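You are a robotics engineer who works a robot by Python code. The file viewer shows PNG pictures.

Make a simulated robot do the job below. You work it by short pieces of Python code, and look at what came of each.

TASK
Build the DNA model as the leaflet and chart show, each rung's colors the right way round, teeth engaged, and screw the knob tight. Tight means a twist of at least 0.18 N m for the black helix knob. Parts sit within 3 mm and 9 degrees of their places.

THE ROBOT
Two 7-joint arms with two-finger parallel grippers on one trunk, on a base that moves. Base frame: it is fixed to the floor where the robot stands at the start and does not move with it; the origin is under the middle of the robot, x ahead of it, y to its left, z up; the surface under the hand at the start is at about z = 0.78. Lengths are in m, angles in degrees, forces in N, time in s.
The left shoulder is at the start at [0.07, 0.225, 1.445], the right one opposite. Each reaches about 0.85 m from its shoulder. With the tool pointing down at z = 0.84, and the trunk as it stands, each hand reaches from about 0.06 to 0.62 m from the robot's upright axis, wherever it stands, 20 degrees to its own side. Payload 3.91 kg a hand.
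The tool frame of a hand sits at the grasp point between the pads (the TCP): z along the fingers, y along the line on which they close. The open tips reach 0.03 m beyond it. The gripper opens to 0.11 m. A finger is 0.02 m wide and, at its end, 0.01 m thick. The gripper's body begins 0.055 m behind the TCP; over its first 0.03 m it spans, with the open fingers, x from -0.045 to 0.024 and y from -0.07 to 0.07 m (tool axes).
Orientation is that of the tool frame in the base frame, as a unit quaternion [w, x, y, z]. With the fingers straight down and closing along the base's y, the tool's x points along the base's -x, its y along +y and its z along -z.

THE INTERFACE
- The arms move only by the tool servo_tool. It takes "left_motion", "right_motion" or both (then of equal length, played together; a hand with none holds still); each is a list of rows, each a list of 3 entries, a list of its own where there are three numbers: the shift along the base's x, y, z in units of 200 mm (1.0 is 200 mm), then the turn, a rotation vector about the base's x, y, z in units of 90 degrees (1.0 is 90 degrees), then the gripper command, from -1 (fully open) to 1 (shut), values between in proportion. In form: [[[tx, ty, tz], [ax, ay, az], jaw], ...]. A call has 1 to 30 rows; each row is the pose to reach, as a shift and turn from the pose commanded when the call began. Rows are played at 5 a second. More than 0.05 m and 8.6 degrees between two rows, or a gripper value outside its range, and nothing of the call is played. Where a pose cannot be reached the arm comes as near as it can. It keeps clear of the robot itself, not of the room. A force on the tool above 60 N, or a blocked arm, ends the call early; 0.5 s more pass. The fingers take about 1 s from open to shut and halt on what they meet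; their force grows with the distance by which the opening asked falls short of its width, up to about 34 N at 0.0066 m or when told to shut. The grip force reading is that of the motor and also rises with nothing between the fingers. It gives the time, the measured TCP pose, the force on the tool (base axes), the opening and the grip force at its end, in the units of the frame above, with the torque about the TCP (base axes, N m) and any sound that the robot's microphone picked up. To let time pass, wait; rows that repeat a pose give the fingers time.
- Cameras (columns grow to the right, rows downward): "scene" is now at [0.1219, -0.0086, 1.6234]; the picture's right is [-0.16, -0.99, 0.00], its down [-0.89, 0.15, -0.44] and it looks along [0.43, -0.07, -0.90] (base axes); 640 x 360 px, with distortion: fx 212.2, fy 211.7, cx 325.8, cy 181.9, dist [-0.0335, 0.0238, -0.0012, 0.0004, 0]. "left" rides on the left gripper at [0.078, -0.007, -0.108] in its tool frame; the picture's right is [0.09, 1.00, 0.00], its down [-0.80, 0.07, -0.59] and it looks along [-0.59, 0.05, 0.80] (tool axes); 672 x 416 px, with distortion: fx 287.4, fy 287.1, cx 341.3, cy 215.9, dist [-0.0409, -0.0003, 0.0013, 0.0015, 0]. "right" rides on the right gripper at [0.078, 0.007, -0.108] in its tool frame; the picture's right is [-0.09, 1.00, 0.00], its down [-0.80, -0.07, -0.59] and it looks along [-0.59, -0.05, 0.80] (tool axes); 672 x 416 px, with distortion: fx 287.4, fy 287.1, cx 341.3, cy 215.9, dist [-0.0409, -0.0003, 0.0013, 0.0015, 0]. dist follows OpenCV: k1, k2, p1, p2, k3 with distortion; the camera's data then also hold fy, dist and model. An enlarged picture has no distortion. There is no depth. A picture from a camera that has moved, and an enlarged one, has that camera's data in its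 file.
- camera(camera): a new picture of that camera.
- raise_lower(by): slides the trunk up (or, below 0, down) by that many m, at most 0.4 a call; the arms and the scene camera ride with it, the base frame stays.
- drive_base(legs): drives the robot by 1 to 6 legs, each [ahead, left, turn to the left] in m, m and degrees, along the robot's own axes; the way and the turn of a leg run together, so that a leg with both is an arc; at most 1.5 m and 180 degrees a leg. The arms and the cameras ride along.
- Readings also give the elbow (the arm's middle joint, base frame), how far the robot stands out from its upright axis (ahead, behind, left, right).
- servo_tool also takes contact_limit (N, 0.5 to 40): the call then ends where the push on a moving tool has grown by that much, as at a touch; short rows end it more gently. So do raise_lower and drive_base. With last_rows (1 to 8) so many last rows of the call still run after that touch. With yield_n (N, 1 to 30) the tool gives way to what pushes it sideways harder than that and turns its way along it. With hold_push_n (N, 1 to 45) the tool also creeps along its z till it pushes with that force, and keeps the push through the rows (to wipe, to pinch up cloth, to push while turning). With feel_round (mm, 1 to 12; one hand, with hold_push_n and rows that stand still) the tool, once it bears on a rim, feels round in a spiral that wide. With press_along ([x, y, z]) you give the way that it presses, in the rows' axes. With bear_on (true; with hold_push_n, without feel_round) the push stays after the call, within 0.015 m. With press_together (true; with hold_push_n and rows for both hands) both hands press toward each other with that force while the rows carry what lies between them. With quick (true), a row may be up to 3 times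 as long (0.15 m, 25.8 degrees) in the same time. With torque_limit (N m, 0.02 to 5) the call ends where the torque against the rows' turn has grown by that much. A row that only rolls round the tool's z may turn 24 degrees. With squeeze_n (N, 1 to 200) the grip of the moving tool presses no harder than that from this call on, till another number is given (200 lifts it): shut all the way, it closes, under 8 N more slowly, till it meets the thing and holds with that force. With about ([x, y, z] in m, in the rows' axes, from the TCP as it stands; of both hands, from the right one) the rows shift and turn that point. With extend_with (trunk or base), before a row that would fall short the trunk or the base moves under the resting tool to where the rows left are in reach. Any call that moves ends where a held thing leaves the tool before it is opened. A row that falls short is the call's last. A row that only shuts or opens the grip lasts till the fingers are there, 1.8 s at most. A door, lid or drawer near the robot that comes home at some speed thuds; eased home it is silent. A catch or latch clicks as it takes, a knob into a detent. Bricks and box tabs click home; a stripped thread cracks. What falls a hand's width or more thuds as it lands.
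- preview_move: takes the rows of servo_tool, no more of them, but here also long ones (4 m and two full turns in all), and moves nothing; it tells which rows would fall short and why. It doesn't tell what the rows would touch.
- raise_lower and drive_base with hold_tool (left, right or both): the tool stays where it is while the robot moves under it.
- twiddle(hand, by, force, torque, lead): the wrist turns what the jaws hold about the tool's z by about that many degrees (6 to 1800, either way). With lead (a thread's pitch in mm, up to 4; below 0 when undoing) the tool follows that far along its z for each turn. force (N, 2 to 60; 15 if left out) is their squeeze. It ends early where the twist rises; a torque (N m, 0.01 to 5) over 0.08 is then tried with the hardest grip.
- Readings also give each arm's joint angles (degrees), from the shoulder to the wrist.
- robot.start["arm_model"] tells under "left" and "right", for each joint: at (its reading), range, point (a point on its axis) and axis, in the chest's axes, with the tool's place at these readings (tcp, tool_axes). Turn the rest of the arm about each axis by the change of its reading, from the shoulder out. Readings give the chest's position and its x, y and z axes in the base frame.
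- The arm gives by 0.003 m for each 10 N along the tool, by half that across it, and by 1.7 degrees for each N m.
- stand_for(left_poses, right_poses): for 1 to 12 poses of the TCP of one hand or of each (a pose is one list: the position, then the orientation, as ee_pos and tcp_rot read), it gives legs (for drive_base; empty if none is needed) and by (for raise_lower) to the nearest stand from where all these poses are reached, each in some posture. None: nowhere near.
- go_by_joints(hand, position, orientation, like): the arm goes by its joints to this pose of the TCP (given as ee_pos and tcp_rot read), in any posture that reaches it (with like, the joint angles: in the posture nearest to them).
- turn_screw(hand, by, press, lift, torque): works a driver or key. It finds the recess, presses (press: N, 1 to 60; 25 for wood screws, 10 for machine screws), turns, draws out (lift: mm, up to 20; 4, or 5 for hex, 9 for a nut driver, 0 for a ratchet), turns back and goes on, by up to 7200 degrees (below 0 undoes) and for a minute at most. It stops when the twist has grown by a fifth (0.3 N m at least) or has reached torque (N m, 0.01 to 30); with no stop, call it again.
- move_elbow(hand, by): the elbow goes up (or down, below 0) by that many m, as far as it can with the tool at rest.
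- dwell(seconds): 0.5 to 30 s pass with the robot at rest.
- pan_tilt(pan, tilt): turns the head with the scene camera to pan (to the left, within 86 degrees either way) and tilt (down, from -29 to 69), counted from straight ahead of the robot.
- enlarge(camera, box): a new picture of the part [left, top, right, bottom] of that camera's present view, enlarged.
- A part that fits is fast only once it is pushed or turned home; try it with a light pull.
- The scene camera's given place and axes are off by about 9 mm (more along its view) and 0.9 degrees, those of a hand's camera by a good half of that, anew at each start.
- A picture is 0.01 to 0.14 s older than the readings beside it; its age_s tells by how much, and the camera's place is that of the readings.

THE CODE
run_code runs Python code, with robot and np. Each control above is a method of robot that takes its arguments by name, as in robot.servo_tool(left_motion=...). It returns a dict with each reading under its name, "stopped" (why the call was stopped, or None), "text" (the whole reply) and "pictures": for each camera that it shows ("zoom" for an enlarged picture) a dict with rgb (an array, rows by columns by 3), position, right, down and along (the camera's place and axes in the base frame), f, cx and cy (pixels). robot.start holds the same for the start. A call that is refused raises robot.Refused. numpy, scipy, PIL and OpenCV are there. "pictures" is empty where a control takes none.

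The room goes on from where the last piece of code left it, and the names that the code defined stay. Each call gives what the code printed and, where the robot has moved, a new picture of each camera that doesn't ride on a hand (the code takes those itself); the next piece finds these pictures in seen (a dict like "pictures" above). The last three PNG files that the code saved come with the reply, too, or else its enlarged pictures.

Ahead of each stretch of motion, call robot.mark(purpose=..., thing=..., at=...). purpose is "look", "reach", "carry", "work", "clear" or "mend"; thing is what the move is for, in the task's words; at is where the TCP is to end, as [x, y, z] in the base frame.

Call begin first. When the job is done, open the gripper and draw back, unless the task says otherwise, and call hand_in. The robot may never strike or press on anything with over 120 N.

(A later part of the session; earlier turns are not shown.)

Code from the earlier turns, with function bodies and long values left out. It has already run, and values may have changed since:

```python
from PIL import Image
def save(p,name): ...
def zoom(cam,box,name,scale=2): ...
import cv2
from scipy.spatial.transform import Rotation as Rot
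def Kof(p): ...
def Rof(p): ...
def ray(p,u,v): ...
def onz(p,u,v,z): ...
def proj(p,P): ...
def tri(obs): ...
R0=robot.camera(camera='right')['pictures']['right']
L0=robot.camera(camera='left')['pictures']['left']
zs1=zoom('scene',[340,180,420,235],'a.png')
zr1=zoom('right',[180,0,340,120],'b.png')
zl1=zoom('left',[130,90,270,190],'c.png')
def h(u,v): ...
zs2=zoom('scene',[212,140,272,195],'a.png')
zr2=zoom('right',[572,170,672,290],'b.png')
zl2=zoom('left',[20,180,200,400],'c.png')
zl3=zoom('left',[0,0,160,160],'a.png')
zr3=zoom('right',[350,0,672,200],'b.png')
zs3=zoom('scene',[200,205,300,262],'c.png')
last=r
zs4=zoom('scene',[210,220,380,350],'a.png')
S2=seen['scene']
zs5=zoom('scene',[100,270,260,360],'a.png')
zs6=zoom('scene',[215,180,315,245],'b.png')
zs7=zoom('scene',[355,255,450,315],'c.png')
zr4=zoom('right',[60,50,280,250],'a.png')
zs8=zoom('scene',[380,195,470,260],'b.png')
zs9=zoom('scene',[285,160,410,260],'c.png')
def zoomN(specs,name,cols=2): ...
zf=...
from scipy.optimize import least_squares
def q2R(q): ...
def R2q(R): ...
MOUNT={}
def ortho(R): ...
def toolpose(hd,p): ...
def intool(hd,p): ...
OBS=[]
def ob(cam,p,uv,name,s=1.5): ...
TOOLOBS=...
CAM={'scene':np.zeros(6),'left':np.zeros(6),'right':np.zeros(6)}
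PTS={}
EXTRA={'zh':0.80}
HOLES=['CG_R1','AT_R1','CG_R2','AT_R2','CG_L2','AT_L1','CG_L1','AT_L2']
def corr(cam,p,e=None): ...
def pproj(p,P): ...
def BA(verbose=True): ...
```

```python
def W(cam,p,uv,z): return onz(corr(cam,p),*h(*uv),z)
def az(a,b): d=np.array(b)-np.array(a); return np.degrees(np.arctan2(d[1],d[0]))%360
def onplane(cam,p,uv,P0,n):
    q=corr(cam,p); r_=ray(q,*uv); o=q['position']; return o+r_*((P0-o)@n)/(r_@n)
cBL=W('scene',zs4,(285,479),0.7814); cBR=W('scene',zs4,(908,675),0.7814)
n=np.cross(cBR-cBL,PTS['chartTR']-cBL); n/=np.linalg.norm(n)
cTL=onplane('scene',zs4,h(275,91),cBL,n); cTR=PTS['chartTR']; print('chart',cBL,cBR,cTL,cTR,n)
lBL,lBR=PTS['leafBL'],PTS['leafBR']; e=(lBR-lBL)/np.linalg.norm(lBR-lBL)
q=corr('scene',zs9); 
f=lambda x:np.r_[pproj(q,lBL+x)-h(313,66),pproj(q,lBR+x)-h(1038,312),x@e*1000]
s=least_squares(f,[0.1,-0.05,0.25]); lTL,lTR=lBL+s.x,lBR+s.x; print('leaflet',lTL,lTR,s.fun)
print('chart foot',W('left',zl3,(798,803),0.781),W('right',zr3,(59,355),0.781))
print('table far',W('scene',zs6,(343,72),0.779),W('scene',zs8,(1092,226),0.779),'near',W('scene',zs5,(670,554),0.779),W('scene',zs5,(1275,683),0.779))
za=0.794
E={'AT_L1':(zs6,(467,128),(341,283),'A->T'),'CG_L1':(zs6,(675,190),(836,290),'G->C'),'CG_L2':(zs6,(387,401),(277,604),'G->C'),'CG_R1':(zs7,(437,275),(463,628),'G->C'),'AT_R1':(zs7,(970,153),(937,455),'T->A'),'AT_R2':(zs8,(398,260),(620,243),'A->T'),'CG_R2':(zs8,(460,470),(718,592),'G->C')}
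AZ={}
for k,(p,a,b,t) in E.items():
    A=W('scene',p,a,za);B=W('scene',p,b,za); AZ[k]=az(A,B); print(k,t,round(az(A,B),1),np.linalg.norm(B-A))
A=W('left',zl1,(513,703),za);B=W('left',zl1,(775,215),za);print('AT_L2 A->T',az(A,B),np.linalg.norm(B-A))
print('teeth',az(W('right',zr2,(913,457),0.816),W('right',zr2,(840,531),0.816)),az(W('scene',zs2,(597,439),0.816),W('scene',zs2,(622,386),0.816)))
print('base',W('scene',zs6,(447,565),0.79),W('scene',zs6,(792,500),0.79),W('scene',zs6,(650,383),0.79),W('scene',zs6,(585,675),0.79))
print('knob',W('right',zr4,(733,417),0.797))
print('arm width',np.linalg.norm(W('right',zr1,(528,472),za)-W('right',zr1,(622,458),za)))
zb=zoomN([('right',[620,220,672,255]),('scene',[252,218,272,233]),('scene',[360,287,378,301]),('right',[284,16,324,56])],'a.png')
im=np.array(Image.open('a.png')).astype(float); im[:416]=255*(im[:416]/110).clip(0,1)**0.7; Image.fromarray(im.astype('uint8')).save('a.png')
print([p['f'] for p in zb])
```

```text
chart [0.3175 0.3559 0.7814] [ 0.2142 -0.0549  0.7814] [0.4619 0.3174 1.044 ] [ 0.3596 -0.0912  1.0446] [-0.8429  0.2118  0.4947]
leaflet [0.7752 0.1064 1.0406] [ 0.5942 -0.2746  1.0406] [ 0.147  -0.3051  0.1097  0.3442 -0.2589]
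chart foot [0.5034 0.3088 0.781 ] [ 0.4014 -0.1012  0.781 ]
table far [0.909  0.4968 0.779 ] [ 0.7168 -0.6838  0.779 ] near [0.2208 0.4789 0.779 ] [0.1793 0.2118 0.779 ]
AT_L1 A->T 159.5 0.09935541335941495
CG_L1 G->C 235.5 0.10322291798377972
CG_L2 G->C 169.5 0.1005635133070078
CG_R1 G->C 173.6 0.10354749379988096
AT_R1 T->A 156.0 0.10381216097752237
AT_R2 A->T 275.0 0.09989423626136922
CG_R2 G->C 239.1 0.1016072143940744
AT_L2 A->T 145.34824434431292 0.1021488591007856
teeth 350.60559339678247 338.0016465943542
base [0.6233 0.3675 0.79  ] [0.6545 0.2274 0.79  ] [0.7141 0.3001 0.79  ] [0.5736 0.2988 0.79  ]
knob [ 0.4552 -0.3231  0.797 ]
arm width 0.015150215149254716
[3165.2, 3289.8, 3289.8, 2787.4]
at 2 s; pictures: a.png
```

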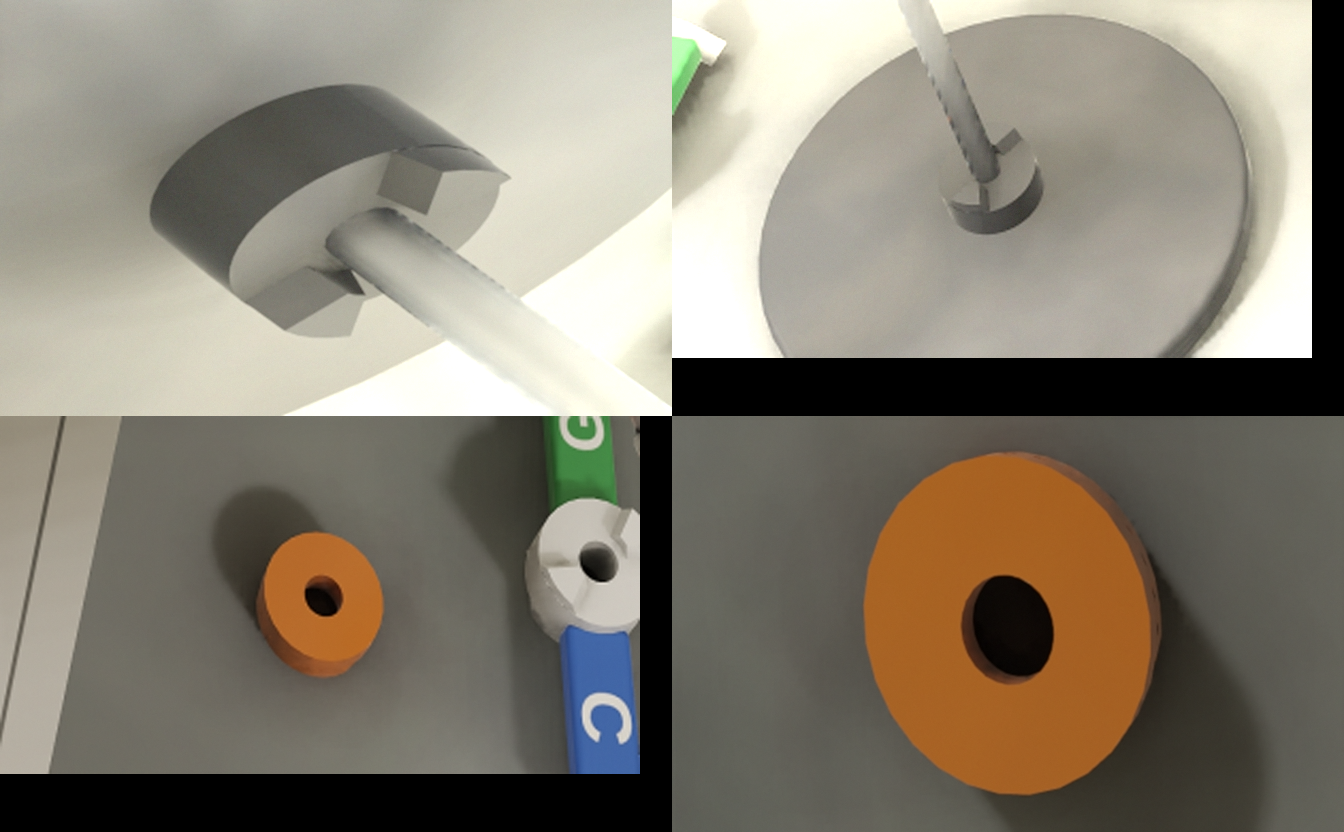

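```python
AM=robot.start['arm_model']
def rodr(a,t):
    K=np.array([[0,-a[2],a[1]],[a[2],0,-a[0]],[-a[1],a[0],0]]); return np.eye(3)+np.sin(t)*K+(1-np.cos(t))*K@K
AMn={hd:dict(at=np.array(m['at']),pt=np.array(m['point']),ax=np.array(m['axis'])/np.linalg.norm(m['axis'],axis=1)[:,None],tcp=np.array(m['tcp']),R=np.array(m['tool_axes']).T,rg=np.array(m['range'])) for hd,m in AM.items()}
def fk(hd,q,st):
    m=AMn[hd]; R=rodr([0,0,1],np.radians(st[2])); t=np.array([st[0],st[1],st[3]]); P=[];A=[]
    for i in range(7):
        P.append(R@m['pt'][i]+t);A.append(R@m['ax'][i])
        Ri=rodr(m['ax'][i],np.radians(q[i]-m['at'][i])); t=t+R@(m['pt'][i]-Ri@m['pt'][i]); R=R@Ri
    return R@m['tcp']+t,R@m['R'],np.array(P),np.array(A)
def swivel(hd,P):
    s,e,w=P[1],P[3],P[5]; n=(w-s)/np.linalg.norm(w-s); d=np.array([0,0,-1.]); d-=n*(d@n); d/=np.linalg.norm(d); o=np.cross(n,d)*(1 if hd=='left' else -1)
    return np.degrees(np.arctan2((e-s)@o,(e-s)@d))
def ik(hd,p,R,st,sw=30,q0=None):
    m=AMn[hd]
    def f(q):
        t,Rr,P,A=fk(hd,q,st); return np.r_[(t-p)*1000,np.degrees(Rot.from_matrix(Rr@R.T).as_rotvec())*3,(swivel(hd,P)-sw)*0.05]
    if q0 is None:
        q0=m['at'].copy(); t,Rr,_,_=fk(hd,q0,st); d=Rr.T@R; q0[6]=np.clip(q0[6]+np.degrees(np.arctan2(d[1,0],d[0,0]))*(-1 if hd=='left' else 1),-170,170)
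    s=least_squares(f,np.clip(q0,m['rg'][:,0]+.1,m['rg'][:,1]-.1),bounds=(m['rg'][:,0],m['rg'][:,1]),max_nfev=40)
    return s.x,np.linalg.norm(s.fun[:6])
def Rtool(azd,tilt=0):
    # camera side toward azimuth azd; tilt>0 leans the wrist toward the camera side
    a=np.radians(azd);t=np.radians(tilt);u=np.array([np.cos(a),np.sin(a),0]);up=np.array([0,0,1.])
    z=-(np.cos(t)*up+np.sin(t)*u); x=np.cos(t)*u-np.sin(t)*up; return np.c_[x,np.cross(z,x),z]
def drect(X,o,a,b):
    la,lb=np.linalg.norm(a),np.linalg.norm(b);a=a/la;b=b/lb;d=X-o
    return np.linalg.norm(d-np.clip(d@a,0,la)[:,None]*a-np.clip(d@b,0,lb)[:,None]*b,axis=1)
def box(xs,ys,zs): return np.array([[x,y,z] for x in xs for y in ys for z in zs])
def handpts(hd):
    Rm,pm=MOUNT[hd]
    body=box(np.linspace(-.045,.024,5),np.linspace(-.07,.07,11),[-.055,-.085,-.1])
    cam=box(np.linspace(-.024,.024,4),np.linspace(-.024,.024,4),[0.002,-.028])@Rm+pm
    return np.vstack([body,cam])
HP={hd:handpts(hd) for hd in ('left','right')}
def spheres(hd,q,st):
    t,R,P,A=fk(hd,q,st); X=[HP[hd]@R.T+t]; r=[np.zeros(len(HP[hd]))]; nm=['hand']*len(HP[hd])
    for n_,a,b,rad,k in (('upper',P[1],P[3],.068,6),('fore',P[3],P[4],.055,10),('j5',P[4]-A[4]*.02,P[4]+A[4]*.02,.052,3),('j6',P[5]-A[5]*.025,P[5]+A[5]*.025,.046,3),('flange',P[5],t-R[:,2]*.125,.042,3)):
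        X.append(np.linspace(a,b,k)); r.append(np.full(k,rad)); nm+=[n_]*k
    return np.vstack(X),np.concatenate(r),nm
wn=np.array([0.987,-0.1607,0]);w0=np.array([0.909,0.4968,0])
def clear(hd,q,st):
    X,r,nm=spheres(hd,q,st); T=PTS['tip']; out={}
    dr=np.sqrt(((X[:,:2]-T[:2])**2).sum(1)+np.clip(X[:,2]-T[2],0,9)**2)-0.004
    for k,d in (('chart',drect(X,cBL,cBR-cBL,cTL-cBL)),('leaf',drect(X,lBL,lBR-lBL,lTL-lBL)),('wall',(w0-X)@wn),('rodarm',np.where(r>0,dr,9)),('rodhand',np.where(r==0,dr,9))):
        d=d-r;i=d.argmin(); out[k]=(int(round(d[i]*1000)),nm[i])
    return out
def U(a): return np.array([np.cos(np.radians(a)),np.sin(np.radians(a)),0])
GZ=0.022
def pose(c,azd,tilt,off):
    R=Rtool(azd,tilt); return np.array(c)+off*U(azd)-GZ*R[:,2],R
def rep(name,hd,p,R,st,sws=(20,50)):
    for sw in sws:
        q,e=ik(hd,p,R,st,sw); c=clear(hd,q,st)
        print(name,sw,'err%.0f'%e,np.round(q).astype(int),{k:v for k,v in c.items() if v[0]<45})
def onrod(k): return np.r_[PTS['tip'][:2],0.813+0.022*(k-1)]
def tab(k): return np.r_[PTS[k][:2],0.789]
st=(0.19,0.18,-15,1.36)
for nm_,c,a,t,o in (('ATL1',tab('AT_L1'),160,17,.033),('#1',onrod(1),75,17,.033),('CGL2',tab('CG_L2'),170,17,.033),('#2',onrod(2),111,17,.033),('CGL1',tab('CG_L1'),235,0,-.035),('CGL1b',tab('CG_L1'),55,0,-.035),('#5',onrod(5),39,0,-.035),('ATL2',tab('AT_L2'),145,0,-.035),('ATL2b',tab('AT_L2'),145,17,.033),('#6',onrod(6),255,0,-.035),('#6b',onrod(6),255,17,.033)):
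    rep(nm_,'left',*pose(c,a,t,o),st)
for st in ((0.17,0.08,20,1.36),(0.17,0.08,0,1.36)):
  print(st)
  for nm_,c,a,t,o in (('ATR1',tab('AT_R1'),156,17,.033),('#3',onrod(3),147,17,.033),('ATR2',tab('AT_R2'),95,-10,-.035),('ATR2b',tab('AT_R2'),95,17,.033),('#4',onrod(4),183,-10,-.035),('#4b',onrod(4),183,17,.033),('CGR1',tab('CG_R1'),174,0,-.035),('CGR2',tab('CG_R2'),239,0,-.035),('spacer',tab('spacer'),270,17,0),('knobtop',onrod(10),225,0,0)):
    rep(nm_,'right',*pose(c,a,t,o),st)
```

```text
ATL1 20 err0 [  7  16  20  67 -39 -58  11] {}
ATL1 50 err0 [  9  33  -3  65 -49 -42  41] {}
#1 20 err0 [   5  -13   23   86   41  -93 -153] {'chart': (-45, 'fore'), 'rodarm': (-14, 'j5'), 'rodhand': (8, 'hand')}
#1 50 err0 [   5  -13   23   86   41  -93 -153] {'chart': (-45, 'fore'), 'rodarm': (-14, 'j5'), 'rodhand': (8, 'hand')}
CGL2 20 err0 [-24   5  22 100 -33 -58  20] {}
CGL2 50 err0 [-26  19  14 100 -37 -53  39] {}
#2 20 err1 [  -1  -23   26  100   49  -85 -132] {'chart': (-30, 'fore'), 'rodarm': (21, 'j5'), 'rodhand': (8, 'hand')}
#2 50 err1 [  -1  -23   26  101   46  -86 -129] {'chart': (-30, 'fore'), 'rodarm': (23, 'j5'), 'rodhand': (8, 'hand')}
CGL1 20 err0 [ 32  10  -2  42 -32 -71  97] {'chart': (38, 'upper'), 'wall': (-19, 'hand'), 'rodarm': (18, 'fore')}
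CGL1 50 err0 [ 41  16 -21  31 -51 -57 123] {'wall': (-19, 'hand')}
CGL1b 20 err0 [ 27   7  -8  50 -39 -73 -68] {'chart': (15, 'upper'), 'wall': (20, 'hand'), 'rodarm': (-14, 'fore')}
CGL1b 50 err0 [ 38  15 -29  41 -59 -57 -40] {'wall': (20, 'hand'), 'rodarm': (22, 'fore')}
#5 20 err0 [  -1   17  -27  107   63 -107 -160] {'chart': (-9, 'fore'), 'rodarm': (6, 'flange'), 'rodhand': (7, 'hand')}
#5 50 err0 [   7   25  -39  103   84 -114 -170] {'chart': (1, 'fore'), 'rodarm': (6, 'flange'), 'rodhand': (7, 'hand')}
ATL2 20 err0 [-31   6  15 108 -50 -73  18] {'chart': (21, 'j6')}
ATL2 50 err0 [-27  30   0 106 -63 -60  55] {'chart': (30, 'j6')}
ATL2b 20 err51 [  -8  -23   47  104   84  -97 -156] {'chart': (22, 'fore')}
ATL2b 50 err51 [  -9  -23   47  104   84  -97 -156] {'chart': (22, 'fore')}
#6 20 err0 [   0   17  -14  106   56 -110   50] {'chart': (22, 'fore'), 'rodarm': (24, 'flange'), 'rodhand': (7, 'hand')}
#6 50 err0 [   4   24  -23  103   73 -115   42] {'chart': (33, 'fore'), 'rodarm': (24, 'flange'), 'rodhand': (7, 'hand')}
#6b 20 err0 [   2   17  -25  108    3 -109  111] {'chart': (2, 'fore'), 'rodhand': (8, 'hand')}
#6b 50 err0 [  11   27  -44  105   41 -112   90] {'chart': (11, 'fore'), 'rodhand': (8, 'hand')}
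(0.17, 0.08, 20, 1.36)
ATR1 20 err0 [-28 -18  82  99 -55 -46  16] {}
ATR1 50 err0 [-36 -15  73  99 -52 -41  23] {}
#3 20 err0 [ 32 -13 -51  53  -3 -87 106] {'chart': (21, 'upper'), 'rodarm': (30, 'flange'), 'rodhand': (8, 'hand')}
#3 50 err0 [ 46 -15 -55  38 -57 -75 159] {'chart': (42, 'j6'), 'rodarm': (25, 'j5'), 'rodhand': (8, 'hand')}
ATR2 20 err0 [ 21  41  58  21 -25 -72  63] {'wall': (-26, 'hand')}
ATR2 50 err0 [ 22  45  52  14 -32 -67  70] {'wall': (-26, 'hand')}
ATR2b 20 err0 [ -1  18  34  70   3 -73  68] {'leaf': (-41, 'fore'), 'wall': (2, 'hand')}
ATR2b 50 err0 [ -5  35  22  64 -43 -65 123] {'leaf': (8, 'fore'), 'wall': (2, 'hand')}
#4 20 err0 [ 50 -17 -12  23 -35 -82  72] {'rodarm': (16, 'flange'), 'rodhand': (15, 'hand')}
#4 50 err0 [ 56 -17 -15  14 -42 -76  79] {'rodarm': (16, 'flange'), 'rodhand': (15, 'hand')}
#4b 20 err0 [ 23  -2 -50  75 -10 -85  76] {'chart': (1, 'upper'), 'rodarm': (31, 'flange'), 'rodhand': (8, 'hand')}
#4b 50 err0 [ 42  -2 -60  63 -68 -70 140] {'chart': (32, 'hand'), 'rodarm': (31, 'flange'), 'rodhand': (8, 'hand')}
CGR1 20 err0 [-38 -23  51 114 -44 -67  15] {}
CGR1 50 err0 [-48  -7  39 113 -51 -59  41] {}
CGR2 20 err0 [ -6  10  65  76 -55 -78 -49] {'chart': (36, 'upper'), 'leaf': (38, 'j6')}
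CGR2 50 err0 [-10  17  59  73 -67 -71 -32] {'leaf': (41, 'j6')}
spacer 20 err50 [ -29  -23   33  111   63  -98 -172] {'chart': (-29, 'fore'), 'leaf': (39, 'hand')}
spacer 50 err50 [ -29  -23   33  111   63  -98 -172] {'chart': (-29, 'fore'), 'leaf': (39, 'hand')}
knobtop 20 err0 [  41  -12  -47   66   60 -115  -39] {}
knobtop 50 err0 [  41  -12  -47   66   60 -115  -39] {}
(0.17, 0.08, 0, 1.36)
ATR1 20 err0 [-24 -14  59 103 -43 -56   8] {}
ATR1 50 err0 [-41   5  40 103 -42 -45  35] {}
#3 20 err37 [ 34 -23 -66  47 -15 -74 114] {'chart': (14, 'j6'), 'rodarm': (36, 'flange'), 'rodhand': (5, 'hand')}
#3 50 err37 [ 34 -23 -66  46 -16 -74 114] {'chart': (14, 'j6'), 'rodarm': (36, 'flange'), 'rodhand': (5, 'hand')}
ATR2 20 err12 [ 48  28  31   7   0 -65  45] {'wall': (-15, 'hand')}
ATR2 50 err12 [ 48  28  31   7   0 -65  45] {'wall': (-15, 'hand')}
ATR2b 20 err0 [ 19  18   2  55   2 -72  76] {'leaf': (-32, 'fore'), 'wall': (2, 'hand')}
ATR2b 50 err0 [ 26  30 -15  48 -39 -64 123] {'leaf': (11, 'fore'), 'wall': (2, 'hand')}
#4 20 err66 [ 45 -23 -40  32 -47 -61  88] {'rodarm': (14, 'flange'), 'rodhand': (3, 'hand')}
#4 50 err66 [ 45 -23 -41  32 -47 -61  88] {'rodarm': (14, 'flange'), 'rodhand': (3, 'hand')}
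#4b 20 err0 [ 30 -22 -61  52  -7 -77  68] {'chart': (18, 'upper'), 'rodarm': (31, 'flange'), 'rodhand': (8, 'hand')}
#4b 50 err0 [ 41 -23 -66  44 -42 -69 105] {'chart': (32, 'j6'), 'rodarm': (31, 'flange'), 'rodhand': (8, 'hand')}
CGR1 20 err0 [-35   3  21 110 -49 -72  37] {}
CGR1 50 err0 [-34  28   7 108 -60 -59  73] {}
CGR2 20 err0 [  6  17  30  68 -54 -76 -39] {'leaf': (40, 'j6')}
CGR2 50 err0 [  7  32   9  63 -69 -57  -9] {}
spacer 20 err22 [ -27  -23   18  110   56  -90 -172] {'chart': (-13, 'fore')}
spacer 50 err22 [ -27  -23   18  110   56  -90 -172] {'chart': (-13, 'fore')}
knobtop 20 err48 [ 29 -23 -48  70   2 -96   5] {'chart': (19, 'upper')}
knobtop 50 err48 [ 29 -23 -48  70   2 -96   5] {'chart': (19, 'upper')}
at 2 s; pictures: none, as the robot has not moved
```

```python
zw=zoomN([('left',[310,165,450,225]),('scene',[490,265,630,320])],'a.png')
def ik5(hd,p,R,st,j5,q0=None):
    m=AMn[hd]; idx=[0,1,2,3,5,6]
    def full(x): return np.r_[x[:4],j5,x[4:]]
    def f(x):
        t,Rr,P,A=fk(hd,full(x),st); return np.r_[(t-p)*1000,np.degrees(Rot.from_matrix(Rr@R.T).as_rotvec())*3]
    if q0 is None:
        q0=np.array([10,10,0,75,j5,-75,0.]); t,Rr,_,_=fk(hd,q0,st); d=Rr.T@R; q0[6]=np.clip(np.degrees(np.arctan2(d[1,0],d[0,0]))*(-1 if hd=='left' else 1),-170,170)
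    lo,hi=m['rg'][idx,0].copy(),m['rg'][idx,1].copy(); lo[-1]=-400;hi[-1]=400
    s=least_squares(f,np.clip(q0[idx],lo+.1,hi-.1),bounds=(lo,hi),max_nfev=40)
    return full(s.x),np.linalg.norm(s.fun)
def man(name,hd,p,R,st,js=(-75,-50,-25,0,25,50,75)):
    for j in js:
        q,e=ik5(hd,p,R,st,j)
        if e<1:
            c=clear(hd,q,st); print(name,'sw%.0f'%swivel(hd,fk(hd,q,st)[2]),np.round(q).astype(int),{k:v for k,v in c.items() if v[0]<45 and k!='rodhand'})
st=(0.19,0.2,-10,1.38)
for nm_,c,a,t,o in (('ATL1',tab('AT_L1'),160,17,.033),('#1top',onrod(11),75,17,.033),('#1',onrod(1),75,17,.033),('#2top',onrod(11),111,17,.033),('#2',onrod(2),111,17,.033),('ATL2b',tab('AT_L2'),145,17,.033)):
    man(nm_,'left',*pose(c,a,t,o),st)
```

```text
ATL1 sw10 [ 13   9  16  61 -25 -58  -3] {}
ATL1 sw-14 [ 16  -3  29  63   0 -63 -39] {'chart': (33, 'fore')}
ATL1 sw-38 [ 25 -13  44  61  25 -58 -74] {'chart': (11, 'fore')}
#1 sw0 [ 10   0  22  69 -75 -78 -43] {'rodarm': (30, 'flange')}
#1 sw-15 [  7  -9  29  77 -50 -87 -73] {'chart': (20, 'fore'), 'rodarm': (24, 'j6')}
#1 sw-19 [  5 -13  27  81 -25 -88 -96] {'chart': (2, 'fore'), 'rodarm': (22, 'j6')}
#1 sw-21 [   4  -15   23   82    0  -89 -117] {'chart': (-11, 'fore'), 'rodarm': (25, 'j6')}
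#1 sw-24 [   6  -15   20   81   25  -88 -138] {'chart': (-22, 'fore'), 'rodarm': (6, 'j5')}
#1 sw-28 [  10  -16   19   77   50  -87 -161] {'chart': (-22, 'fore'), 'rodarm': (-21, 'j5')}
#1 sw-43 [  20  -20   30   69   75  -78 -191] {'chart': (3, 'fore'), 'rodarm': (-20, 'j5')}
#2top sw-18 [  -2  -17   13  124    0 -113  -74] {}
#2top sw-6 [  -3   -5    3  123   25 -114  -85] {}
#2 sw-13 [ -5 -11  25  93 -50 -78 -36] {'chart': (33, 'fore'), 'rodarm': (30, 'flange')}
#2 sw-21 [ -6 -18  25  96 -25 -81 -62] {'chart': (7, 'fore'), 'rodarm': (30, 'flange')}
#2 sw-25 [ -6 -21  22  97   0 -82 -85] {'chart': (-14, 'fore'), 'rodarm': (30, 'j6')}
ATL2b sw61 [-49  28   1 111 -25 -38  18] {'chart': (37, 'hand')}
at 2 s; pictures: a.png
```

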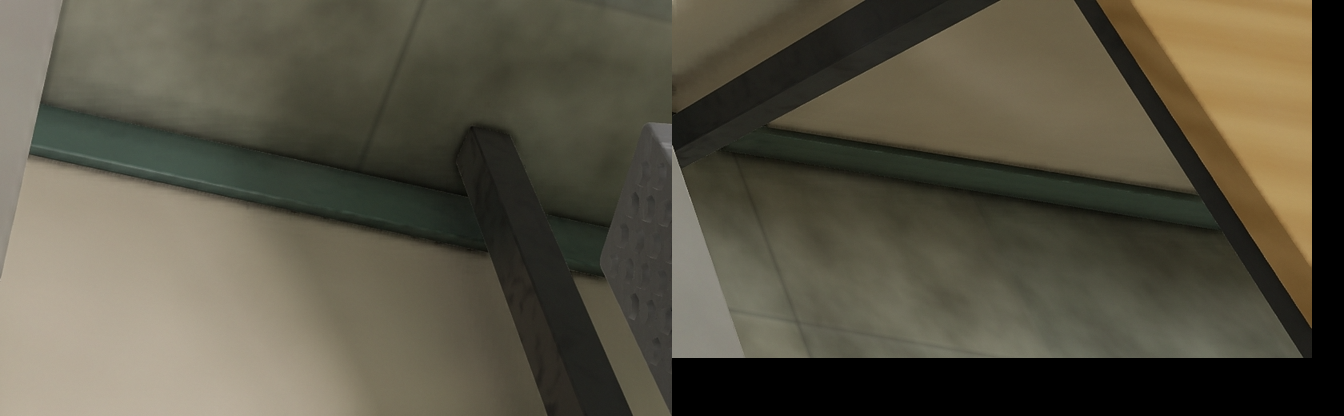

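```python
for cam,p,uv in (('left',zw[0],(45,103)),('left',zw[0],(455,190)),('left',zw[0],(600,223)),('scene',zw[1],(730-672,151)),('scene',zw[1],(1215-672,230))):
    X=onz(corr(cam,p),*uv,0); print(X,(X-w0)@wn)
print('green leg foot',onz(corr('left',zw[0]),472,127,0),onz(corr('left',zw[0]),510,135,0))
print('green top corner',onz(corr('scene',S2),173,178,0.78),onz(corr('scene',S2),22,336,0.78))
print('other leg foot',onz(corr('left',L0),477,20,0),onz(corr('left',L0),480,7,0))
print('bar',onz(corr('scene',S2),40,325,0.6),onz(corr('scene',S2),100,331,0.3))
p0=np.array(last['right_ee_pos'])
R=Rtool(270,80); rv=Rot.from_matrix(R@Rtool(180).T).as_rotvec()/(np.pi/2)
for z in (1.0,1.1,1.15,1.2,1.25):
    t=robot.preview_move(right_motion=[[list((np.array([0.3,0.0,z])-p0)/.2),list(rv),1],[list((np.array([0.1,0.03,z])-p0)/.2),list(rv),1]])
    print(z,t['text'][:230])
```

```text
[0.9183 0.5317 0.    ] 0.003607812600234432
[0.9788 0.9261 0.    ] -5.396792431430069e-05
[1.004  1.0745 0.    ] 0.0009388137019792853
[ 0.6241 -1.2769  0.    ] 0.003886581692936255
[ 0.5227 -1.89    0.    ] 0.002263234214869287
green leg foot [0.9107 0.9276 0.    ] [0.916  0.9647 0.    ]
green top corner [0.9738 0.8939 0.78  ] [0.254  0.9994 0.78  ]
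other leg foot [0.3055 1.03   0.    ] [0.2689 1.0279 0.    ]
bar [0.3081 1.1776 0.6   ] [0.3139 1.1973 0.3   ]
1.0 right hand would fall short: row 1, 2 (row 1: the arm would meet the robot's body; short by 0.147 m and 96.0 degrees; another posture of the arm reaches the last pose; with extend_with the robot looks for a place from which the ro
1.1 right hand would fall short: row 1, 2 (row 1: the arm would meet the robot's body; short by 0.17 m and 97.0 degrees; another posture of the arm reaches the last pose; with extend_with the robot looks for a place from which the row
1.15 right hand would fall short: row 1, 2 (row 1: the arm would meet the robot's body; short by 0.194 m and 97.0 degrees; another posture of the arm reaches the last pose; with extend_with the robot looks for a place from which the ro
1.2 right hand would fall short: row 1, 2 (row 1: the arm would meet the robot's body; short by 0.226 m and 98.0 degrees; the last pose is in reach with the trunk moved by -0.6 m; with extend_with the robot looks for a place from whic
1.25 right hand would fall short: row 1, 2 (row 1: the arm would meet the robot's body; short by 0.269 m and 101.0 degrees; the last pose is in reach with the trunk moved by -0.55 m; with extend_with the robot looks for a place from wh
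at 2 s; pictures: scene
```

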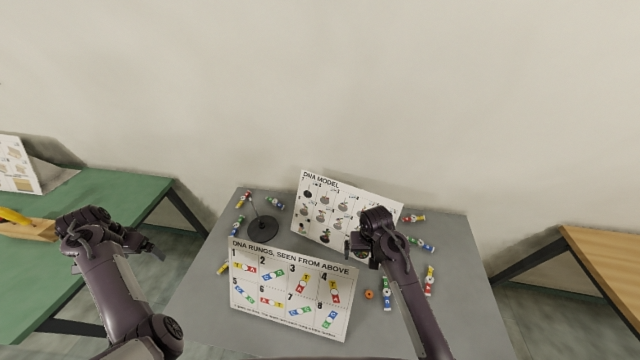

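```python
w0=w0+wn*0.015
q=corr('left',intool('left',L0))
for uv in ((582,341),(103,322),(547,281),(140,258)):
    r_=ray(q,*uv);o=q['position'];print(o+r_*(0.024-o[0])/r_[0])
def stand(r): return (r['robot x, y, heading'][0]+0.004,r['robot x, y, heading'][1],r['robot x, y, heading'][2],r['chest position'][2])
ims=[]
for hd,bx in (('left',[40,190,220,360]),('right',[320,195,470,360])):
    p=robot.enlarge(camera='scene',box=bx)['pictures']['zoom']; q=corr('scene',p); im=p['rgb'].copy()
    X,r_,nm=spheres(hd,np.array(last[hd+'_joint angles']),stand(last))
    for x,rr in zip(X,r_):
        if rr==0: cv2.circle(im,tuple(int(v) for v in pproj(q,x)),1,(255,255,0),-1); continue
        d=x-q['position'];d/=np.linalg.norm(d);a=np.cross(d,[1,0,0]);a/=np.linalg.norm(a);b=np.cross(d,a)
        if d@q['along']<0.3: continue
        pts=np.array([pproj(q,x+rr*(np.cos(t)*a+np.sin(t)*b)) for t in np.linspace(0,6.283,30)]).astype(np.int32)
        cv2.polylines(im,[pts],True,(0,255,255),1)
    ims.append(im)
Image.fromarray(np.hstack(ims)).save('a.png')
def onrod(k): return np.r_[PTS['tip'][:2],0.822+0.021*(k-1)]
st=(0.175,0.21,-9,1.44)
for nm_,c,a,t,o in (('ATL1',tab('AT_L1'),160,16,.033),('#1top',onrod(11),75,16,.033),('#1mid',onrod(4),75,16,.033),('#1',onrod(1),75,16,.033),('#2top',onrod(11),111,16,.033),('#2',onrod(2),111,16,.033),('ATL2b',tab('AT_L2'),145,16,.033),('#4top',onrod(11),3,16,.033),('#4',onrod(4),3,16,.033)):
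    man(nm_,'left',*pose(c,a,t,o),st,js=(-60,-30,-10,0,30))
for nm_,c,a,t,o in (('ATR1',tab('AT_R1'),156,16,.033),('#3top',onrod(11),147,16,.033),('#3',onrod(3),147,16,.033),('#5',onrod(5),219,0,-.035),('knobtop',onrod(11),225,0,0)):
    man(nm_,'right',*pose(c,a,t,o),st,js=(-60,-30,-10,0,30))
```

```text
[ 0.024   0.0518 -0.074 ]
[ 0.024  -0.0518 -0.0746]
[ 0.024   0.054  -0.0561]
[ 0.024  -0.0543 -0.056 ]
ATL1 sw44 [ 29  19 -15  31 -30 -35  19] {}
ATL1 sw2 [ 24   7  16  37 -10 -48 -20] {}
ATL1 sw-13 [ 26   2  26  37   0 -49 -36] {}
ATL1 sw-71 [ 41  -6  67  31  30 -35 -92] {}
#1top sw-28 [  12  -23   28  101  -30 -113  -90] {}
#1top sw-21 [   8  -17   18  103  -10 -112 -102] {}
#1top sw-17 [   7  -14   14  103    0 -112 -108] {}
#1top sw-6 [   7   -4    2  101   30 -113 -125] {}
#1mid sw-10 [ 11  -6  25  73 -60 -86 -59] {'rodarm': (29, 'flange')}
#1mid sw-17 [  8 -12  24  79 -30 -89 -88] {'rodarm': (29, 'flange')}
#1mid sw-19 [   6  -13   21   81  -10  -89 -105] {'chart': (40, 'fore'), 'rodarm': (29, 'flange')}
#1mid sw-20 [   6  -13   19   81    0  -89 -113] {'chart': (37, 'fore'), 'rodarm': (29, 'flange')}
#1mid sw-23 [   8  -14   15   79   30  -89 -138] {'chart': (36, 'fore'), 'rodarm': (29, 'flange')}
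#1 sw22 [ 15  11   0  55 -60 -59 -44] {'rodarm': (28, 'flange')}
#1 sw-9 [  9  -5  19  64 -30 -76 -85] {'rodarm': (21, 'j6')}
#1 sw-18 [   9  -10   21   67  -10  -79 -105] {'chart': (27, 'fore'), 'rodarm': (22, 'j6')}
#1 sw-21 [  10  -12   22   67    0  -79 -115] {'chart': (20, 'fore'), 'rodarm': (24, 'j6')}
#1 sw-33 [  14  -17   25   64   30  -76 -145] {'chart': (20, 'fore'), 'rodarm': (6, 'j5')}
#2top sw-21 [  -3  -19   15  114  -10 -103  -68] {}
#2top sw-18 [  -3  -16   11  114    0 -103  -73] {}
#2top sw-8 [  -3   -7    1  113   30 -104  -91] {}
#2 sw-9 [ -3  -7  16  82 -30 -71 -48] {'chart': (43, 'fore'), 'rodarm': (28, 'flange')}
#2 sw-20 [ -3 -15  20  83 -10 -73 -72] {'chart': (19, 'fore'), 'rodarm': (28, 'flange')}
#2 sw-25 [ -2 -18  21  84   0 -73 -83] {'chart': (10, 'fore'), 'rodarm': (28, 'flange')}
#4 sw8 [  29    0    6   46  -60  -92 -113] {'rodarm': (29, 'flange')}
#4 sw-2 [  22   -4    5   57  -30  -96 -141] {'rodarm': (29, 'flange')}
#4 sw-4 [  20   -4    2   60  -10  -96 -157] {'rodarm': (23, 'j5')}
#4 sw-5 [  20   -5    0   60    0  -96 -165] {'rodarm': (20, 'j5')}
#4 sw-8 [ 22  -5  -6  57  30 -96 170] {'rodarm': (20, 'j5')}
ATR1 sw13 [ -4   7  58  65 -30 -52 -16] {}
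ATR1 sw-14 [  8  -2  74  67 -10 -59 -51] {}
ATR1 sw-24 [ 14  -3  80  68   0 -60 -66] {'chart': (40, 'fore')}
ATR1 sw-61 [  35    0  104   65   30  -52 -116] {}
#3top sw17 [ 28 -20 -54  69 -30 -99 109] {}
#3top sw17 [ 27 -18 -58  71 -10 -98  93] {}
#3top sw17 [ 28 -18 -61  71   0 -98  85] {}
#3top sw18 [ 29 -19 -68  69  30 -99  62] {}
at 2 s; pictures: a.png
```

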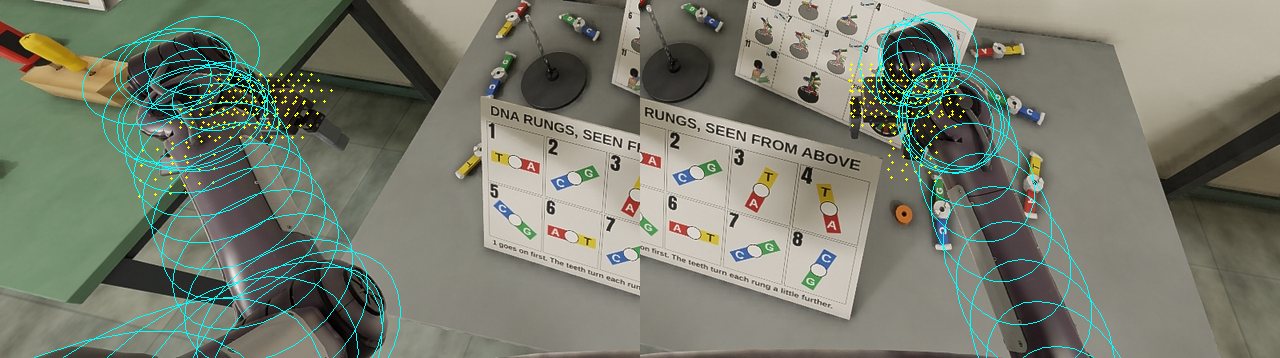

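```python
import time
def handpts(hd):
    Rm,pm=MOUNT[hd]
    body=box(np.linspace(-.045,.024,5),np.linspace(-.057,.057,11),[-.055,-.085,-.1])
    cam=box(np.linspace(-.022,.022,4),np.linspace(-.022,.022,4),[0.002,-.028])@Rm+pm
    return np.vstack([body,cam])
HP={hd:handpts(hd) for hd in ('left','right')}
def spheres(hd,q,st):
    t,R,P,A=fk(hd,q,st); X=[HP[hd]@R.T+t]; r=[np.zeros(len(HP[hd]))]; nm=['hand']*len(HP[hd])
    for n_,a,b,rad,k in (('upper',P[1],P[3],.066,6),('fore',P[3],P[4],.047,12),('j5',P[4]-A[4]*.02,P[4]+A[4]*.02,.045,3),('j6',P[5]-A[5]*.02,P[5]+A[5]*.02,.04,3),('flange',P[5],t-R[:,2]*.125,.04,3)):
        X.append(np.linspace(a,b,k)); r.append(np.full(k,rad)); nm+=[n_]*k
    return np.vstack(X),np.concatenate(r),nm
def summ(hd,p,R,st,js=(-45,-20,0,15)):
    o=[]
    for j in js:
        q,e=ik5(hd,p,R,st,j)
        if e<1:
            c=clear(hd,q,st); k=min((k for k in c if k!='rodhand'),key=lambda k:c[k][0]); o.append('%d%s'%(c[k][0],k[0]))
        else: o.append('x')
    return '/'.join(o)
jobs=[('left','ATL1',tab('AT_L1'),160,16,.033),('left','1top',onrod(11),75,16,.033),('left','1',onrod(1),75,16,.033),('left','2',onrod(2),111,16,.033),('left','ATL2',tab('AT_L2'),145,16,.033),('left','4top',onrod(11),3,16,.033),('left','4',onrod(4),3,16,.033),('left','CGL1',tab('CG_L1'),235,0,0),
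('right','ATR1',tab('AT_R1'),156,16,.033),('right','3',onrod(3),147,16,.033),('right','5',onrod(5),219,0,-.035),('right','ktop',onrod(11),225,0,0),('right','CGR2',tab('CG_R2'),59,0,-.035)]
t0=time.time()
for hdg in (-3,5,12):
  for z in (1.44,1.38):
    st=(0.175,0.2,hdg,z); print(st,' '.join(n+':'+summ(hd,*pose(c,a,t,o),st) for hd,n,c,a,t,o in jobs))
print(time.time()-t0)
```

```text
(0.175, 0.2, -3, 1.44) ATL1:x/100w/100w/83r 1top:x/99c/99c/100c 1:30r/30r/30r/28c 2:30r/30r/18c/13c ATL2:x/50c/x/x 4top:x/x/x/x 4:31r/31r/29r/28r CGL1:x/x/x/x ATR1:x/70c/35c/37c 3:x/30r/30r/15c 5:x/x/x/x ktop:x/92c/90c/90c CGR2:x/x/x/x
(0.175, 0.2, -3, 1.38) ATL1:100w/100w/66c/48c 1top:x/x/x/x 1:30r/21c/7c/-1c 2:30r/22c/4c/-6c ATL2:x/x/x/x 4top:x/x/x/x 4:31r/23r/16r/14r CGL1:x/x/x/x ATR1:135l/35c/6c/-8c 3:30r/26c/15c/6c 5:x/x/x/x ktop:x/x/38c/37c CGR2:93l/81c/61c/59c
(0.175, 0.2, 5, 1.44) ATL1:x/x/x/x 1top:x/107c/107c/107c 1:30r/30r/30r/30r 2:30r/30r/24c/17c ATL2:x/50c/x/x 4top:x/x/62w/x 4:31r/31r/31r/31r CGL1:x/x/x/x ATR1:x/47c/26c/38c 3:30r/30r/30r/18c 5:12r/12r/12r/12r ktop:82c/74c/71c/71c CGR2:x/x/x/x
(0.175, 0.2, 5, 1.38) ATL1:x/100w/86c/73c 1top:x/x/x/x 1:30r/30r/15c/7c 2:30r/28c/9c/-2c ATL2:x/50c/x/x 4top:x/x/x/x 4:31r/27r/20r/18r CGL1:x/x/x/x ATR1:135l/9c/-15c/-15c 3:26c/9c/4c/4c 5:12r/12r/12r/12r ktop:x/25c/18c/18c CGR2:93l/59c/42c/41c
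(0.175, 0.2, 12, 1.44) ATL1:x/x/x/x 1top:x/115c/114c/115c 1:30r/30r/30r/30r 2:30r/30r/28c/21c ATL2:x/50c/x/x 4top:62w/62w/62w/62w 4:x/x/31r/31r CGL1:x/x/x/x ATR1:x/32c/23c/42c 3:30r/30r/30r/21c 5:12r/12r/12r/12r ktop:71c/61c/57c/57c CGR2:x/x/x/x
(0.175, 0.2, 12, 1.38) ATL1:x/x/100w/x 1top:x/x/x/x 1:30r/30r/23c/14c 2:30r/30r/13c/1c ATL2:x/50c/x/x 4top:x/x/x/x 4:31r/31r/26r/24r CGL1:x/x/x/x ATR1:135l/-12c/-22c/-10c 3:13c/-1c/-6c/-7c 5:12r/11c/9c/10c ktop:x/12c/4c/5c CGR2:93l/47c/33c/36c
6.099917411804199
at 2 s; pictures: none, as the robot has not moved
```

```python
from scipy.interpolate import PchipInterpolator
JAW={'left':-1.0,'right':-1.0}
def jaw(g): return float(np.clip(1-2*g/0.11,-1,1))
def cur(hd): return np.array(last[hd+'_ee_pos']),ortho(q2R(last[hd+'_tcp_rot']))
def aztilt(R):
    y=R[:,1]; a=np.degrees(np.arctan2(y[0],-y[1]))%360; u=U(a); return a,np.degrees(np.arctan2(-R[:,2]@u,-R[2,2]))
def path(hd,wps,gap=None,v=0.04,w=7.0,n=None,gspan=(0,0.7)):
    """wps: list of (pos,az,tilt); az is taken continuously (each within 180 of the one before)."""
    p0,R0_=cur(hd); a0,t0=aztilt(R0_); K=[np.r_[p0,a0,t0]]
    for p,a,t in wps: a=K[-1][3]+((a-K[-1][3]+180)%360-180); K.append(np.r_[p,a,t])
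    K=np.array(K); d=np.diff(K,axis=0); L=np.maximum(np.maximum(np.linalg.norm(d[:,:3],axis=1)/v,np.linalg.norm(d[:,3:],axis=1)/w),1e-3); s=np.r_[0,np.cumsum(L)]
    f=PchipInterpolator(s,K); ss=np.linspace(0,s[-1],400); D=np.diff(f(ss),axis=0); c=np.r_[0,np.cumsum(np.maximum(np.linalg.norm(D[:,:3],axis=1)/v,np.linalg.norm(D[:,3:],axis=1)/w)+1e-9)]
    if n is None: n=int(min(30,max(2,np.ceil(c[-1]+2))))
    sp=np.minimum(np.minimum(np.arange(1,n+1),np.arange(n,0,-1))/3,1); u=np.cumsum(sp)/sp.sum()
    E=Rot.from_matrix(R0_@Rtool(a0,t0).T).as_rotvec(); rows=[];poses=[]; j0=JAW[hd]; j1=j0 if gap is None else jaw(gap)
    for ui in u:
        k=f(np.interp(ui*c[-1],c,ss)); R=Rot.from_rotvec(E*(1-ui)).as_matrix()@Rtool(k[3],k[4]); poses.append((k[:3],R))
        g=np.clip((ui-gspan[0])/(gspan[1]-gspan[0]),0,1)
        rows.append([[float(x) for x in (k[:3]-p0)/0.2],[float(x) for x in Rot.from_matrix(R@R0_.T).as_rotvec()/(np.pi/2)],float(j0+(j1-j0)*g)])
    return rows,poses
def sim(hd,poses,st=None,q=None,show=True):
    """least-joint-motion tracking, to foresee clearances"""
    st=stand(last) if st is None else st; q=np.array(last[hd+'_joint angles'],float) if q is None else q.copy(); m=AMn[hd]; worst={};me=0
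    for i,(p,R) in enumerate(poses):
        q0=q.copy()
        def f(x):
            t,Rr,_,_=fk(hd,x,st); return np.r_[(t-p)*1000,np.degrees(Rot.from_matrix(Rr@R.T).as_rotvec())*3,(x-q0)*0.1]
        s=least_squares(f,np.clip(q,m['rg'][:,0]+.1,m['rg'][:,1]-.1),bounds=(m['rg'][:,0],m['rg'][:,1]),max_nfev=30); q=s.x; me=max(me,np.linalg.norm(s.fun[:6]))
        for k,v in clear(hd,q,st).items():
            if k not in worst or v[0]<worst[k][0]: worst[k]=(v[0],v[1],i)
    if show: print('sim',hd,len(poses),'err%.0f'%me,np.round(q).astype(int),{k:v for k,v in worst.items() if v[0]<70})
    return q
def status(hd):
    p,R=cur(hd); q=np.array(last[hd+'_joint angles']); a,t=aztilt(R)
    print(hd,p,'az %.1f tilt %.1f roll %.1f'%(a,t,np.degrees(np.arcsin(R[2,1]))),'gap',last[hd+'_finger_gap'],'gf',last[hd+'_gripper_force'],'F',last[hd+'_ft_force'],'M',last[hd+'_torque'],'q',np.round(q).astype(int),{k:v for k,v in clear(hd,q,stand(last)).items() if v[0]<60})
def note(r):
    global last
    last=r
    if r['stopped']: print('STOPPED:',r['stopped'])
    for k in r:
        if k not in robot.start: print(k,':',r[k])
    return r
def play(hd,rows,**kw):
    r=note(robot.servo_tool(**{hd+'_motion':rows},**kw)); JAW[hd]=rows[-1][2]; status(hd); return r
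def pv(hd,rows): 
    t=robot.preview_move(**{hd+'_motion':rows})['text']; print('preview:',t[:300]); return t.startswith('every row')
def mark(pu,th,at): robot.mark(purpose=pu,thing=th,at=[float(x) for x in at])
rows,poses=path('right',[([0.41,-0.25,1.01],175,3),([0.28,-0.57,0.95],161,16)],gap=0.045)
sim('right',poses)
if pv('right',rows):
    mark('reach','A-T rung 3',poses[-1][0]); play('right',rows)
    print(last['pictures'].keys())
```

```text
sim right 15 err0 [  9  -5  77  93 -23 -81 -36] {'chart': (41, 'hand', 0)}
preview: right hand would fall short: row 4, 5, 6, 7, 8, 9, 10, 11 (row 4: the arm would meet the robot's body; short by 0.025 m and 1.0 degrees; another posture of the arm reaches the last pose; with extend_with the robot looks for a place from which the rows are in reach)
at 2 s; pictures: scene
```

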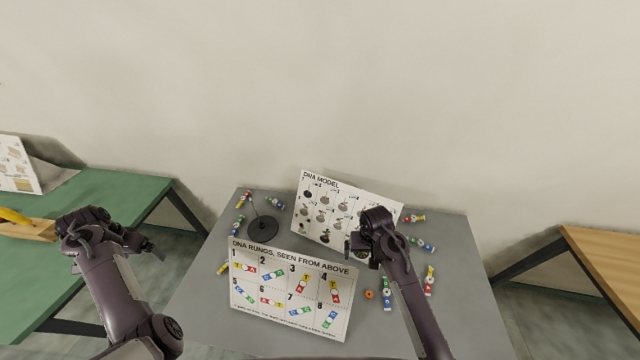

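```python
def Tst(st): return rodr([0,0,1],np.radians(st[2])),np.array([st[0],st[1],st[3]])
def pvat(hd,plist,st,pre=()):
    Ra,ta=Tst(st);Rb,tb=Tst(stand(last));p0,R0_=cur(hd);rows=[]
    for p,R in list(pre)+[(Rb@Ra.T@(p-ta)+tb,Rb@Ra.T@R) for p,R in plist]:
        rows.append([[float(x) for x in (p-p0)/.2],[float(x) for x in Rot.from_matrix(R@R0_.T).as_rotvec()/(np.pi/2)],0.5])
    t=robot.preview_move(**{hd+'_motion':rows})['text']
    return t.replace('; with extend_with the robot looks for a place from which the rows are in reach','')
for st in ((0.13,0.21,-5,1.4445),(0.13,0.21,5,1.4445),(0.17,0.2,8,1.4445)):
    print(st)
    print(' 1',pvat('left',[pose(tab('AT_L1')+[0,0,.1],160,16,.033)]+[pose(onrod(k),75,16,.033) for k in (11,9,7,5,3,1)],st))
    print(' 2',pvat('left',[pose(tab('CG_L2'),170,16,.033)]+[pose(onrod(k),111,16,.033) for k in (11,9,7,5,3,2)],st))
    print(' 4',pvat('left',[pose(tab('AT_L2'),145,16,.033),pose([.66,.45,1.0],90,16,.033)]+[pose(onrod(k),3,16,.033) for k in (11,9,7,5,4)],st))
for st in ((0.17,0.2,0,1.4445),(0.17,0.2,8,1.4445),(0.17,0.2,15,1.4445)):
    print(st)
    print(' 3',pvat('right',[pose(onrod(k),147,16,.033) for k in (11,9,7,5,3)],st))
    print(' 5',pvat('right',[pose(onrod(k),219,0,-.035) for k in (11,9,7,5)],st))
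    print(' k',pvat('right',[pose(onrod(k),225,0,0) for k in (11,9,7,6)],st))
print(pvat('right',[pose([.4,-.3,.9],180,16,.033),pose(tab('AT_R1'),156,16,.033)],(0.13,0.21,-5,1.4445)))
```

```text
(0.13, 0.21, -5, 1.4445)
 1 left hand would fall short: row 2, 3 (row 2: the arm would meet the robot's body; short by 0.064 m and 25.0 degrees; another posture of the arm reaches the last pose)
 2 left hand would fall short: row 2 (row 2: the arm would meet the robot's body; short by 0.113 m and 25.0 degrees; another posture of the arm reaches the last pose)
 4 left hand would fall short: row 2, 3, 4, 5 (row 2: the arm would meet the robot's body; short by 0.127 m and 23.0 degrees; another posture of the arm reaches the last pose)
(0.13, 0.21, 5, 1.4445)
 1 left hand would fall short: row 2, 3 (row 2: the arm would meet the robot's body; short by 0.051 m and 20.0 degrees; another posture of the arm reaches the last pose)
 2 left hand would fall short: row 2 (row 2: the arm would meet the robot's body; short by 0.085 m and 19.0 degrees; another posture of the arm reaches the last pose)
 4 left hand would fall short: row 2, 4, 5, 6, 7 (row 2: the arm would meet the robot's body; short by 0.13 m and 24.0 degrees; the last pose is in reach with the trunk moved by -0.15 m)
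(0.17, 0.2, 8, 1.4445)
 1 left hand would fall short: row 2 (row 2: the arm would meet the robot's body; short by 0.087 m and 35.0 degrees; another posture of the arm reaches the last pose)
 2 left hand would fall short: row 2 (row 2: the arm would meet the robot's body; short by 0.098 m and 22.0 degrees; another posture of the arm reaches the last pose)
 4 left hand would fall short: row 2, 3, 4, 5, 6, 7 (row 2: the arm would meet the robot's body; short by 0.152 m and 28.0 degrees; another posture of the arm reaches the last pose)
(0.17, 0.2, 0, 1.4445)
 3 right hand would fall short: row 1, 2, 3, 4, 5 (row 1: the arm would meet the robot's body; short by 0.028 m and 4.0 degrees; the last pose is in reach with the trunk moved by -0.25 m)
 5 right hand would fall short: row 1, 2, 3, 4 (row 1: the arm would meet the robot's body; short by 0.164 m and 24.0 degrees; the last pose is in reach with the trunk moved by -0.15 m)
 k right hand would fall short: row 1, 2, 3, 4 (row 1: the arm would meet the robot's body; short by 0.164 m and 31.0 degrees; another posture of the arm reaches the last pose)
(0.17, 0.2, 8, 1.4445)
 3 every row is in reach
 5 right hand would fall short: row 1, 2, 3, 4 (row 1: the arm would meet the robot's body; short by 0.131 m and 20.0 degrees; another posture of the arm reaches the last pose)
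 k right hand would fall short: row 1, 2, 3, 4 (row 1: the arm would meet the robot's body; short by 0.118 m and 24.0 degrees; another posture of the arm reaches the last pose)
(0.17, 0.2, 15, 1.4445)
 3 every row is in reach
 5 right hand would fall short: row 1, 2, 3 (row 1: the arm would meet the robot's body; short by 0.097 m and 15.0 degrees; another posture of the arm reaches the last pose)
 k right hand would fall short: row 1, 2 (row 1: the arm would meet the robot's body; short by 0.093 m and 22.0 degrees; another posture of the arm reaches the last pose)
every row is in reach
at 2 s; pictures: scene
```

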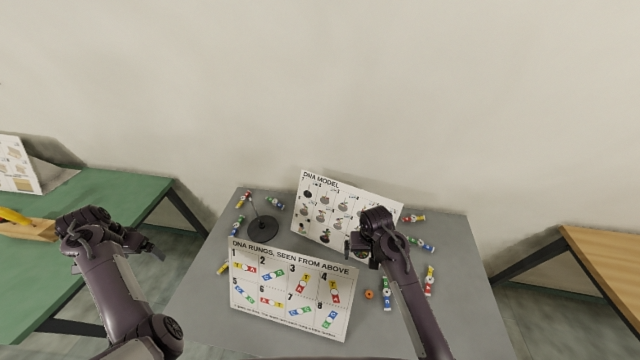

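```python
import re
def simq(hd,poses,st=None,q=None):
    out=[]
    for P in poses: q=sim(hd,[P],st,q,show=False); out.append(q)
    return out
p0,_=cur('right')
for a in (120,140,155,170,185,200,215,230,245,260,290):
    poses=[(p0+[0,0,-0.18],Rtool(180)),(p0+[0,0,-0.18],Rtool(a))]+[(p0+[0,0,dz],Rtool(a)) for dz in np.arange(-0.16,0.16,0.015)]
    t=pvat('right',poses,stand(last)); m=re.search(r'\(row (\d+): ([^;]*);',t)
    if m: k=int(m.group(1)); print(a,k,m.group(2),np.round(simq('right',poses[:k])[-1]))
    else: print(a,t)
p0,_=cur('left')
for a in (140,160,175,190,205,220,235,250,265,290):
    poses=[(p0+[0,0,-0.18],Rtool(180)),(p0+[0,0,-0.18],Rtool(a))]+[(p0+[0,0,dz],Rtool(a)) for dz in np.arange(-0.16,0.16,0.015)]
    t=pvat('left',poses,stand(last)); m=re.search(r'\(row (\d+): ([^;]*);',t)
    if m: k=int(m.group(1)); print(a,k,m.group(2),np.round(simq('left',poses[:k])[-1]))
    else: print(a,t)
```

```text
120 20 joint 6 at its end (1 is at the shoulder) [   4.    2.  -19.  113.    8. -115.   72.]
140 20 joint 6 at its end (1 is at the shoulder) [   4.    1.  -18.  113.    6. -115.   53.]
155 20 joint 6 at its end (1 is at the shoulder) [   3.    0.  -17.  113.    3. -115.   39.]
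170 20 the arm would meet the robot's body [   3.   -1.  -16.  113.   -0. -115.   26.]
185 15 the arm would meet the robot's body [  -1.   -2.  -13.  104.  -10. -104.   17.]
200 13 the arm would meet the robot's body [  -2.   -3.  -10.  100.  -19. -100.    9.]
215 12 the arm would meet the robot's body [ -1.  -3.  -8.  97. -29. -97.   1.]
230 20 the arm would meet the robot's body [   2.   -4.  -13.  113.   -8. -115.  -30.]
245 12 the arm would meet the robot's body [  1.  -7.  -2.  95. -49. -99. -14.]
260 every row is in reach
290 every row is in reach
140 22 joint 6 at its end (1 is at the shoulder) [  21.   20.   44.   88.   -3. -115.  -85.]
160 22 joint 6 at its end (1 is at the shoulder) [  21.   20.   44.   88.   -2. -115.  -66.]
175 22 joint 6 at its end (1 is at the shoulder) [  20.   20.   44.   88.   -1. -115.  -51.]
190 22 joint 6 at its end (1 is at the shoulder) [  20.   21.   43.   88.    1. -115.  -37.]
205 19 the arm would meet the robot's body [  17.   22.   38.   84.   16. -111.  -33.]
220 15 the arm would meet the robot's body [  16.   20.   37.   76.   27. -103.  -27.]
235 every row is in reach
250 every row is in reach
265 every row is in reach
290 every row is in reach
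at 2 s; pictures: scene
```

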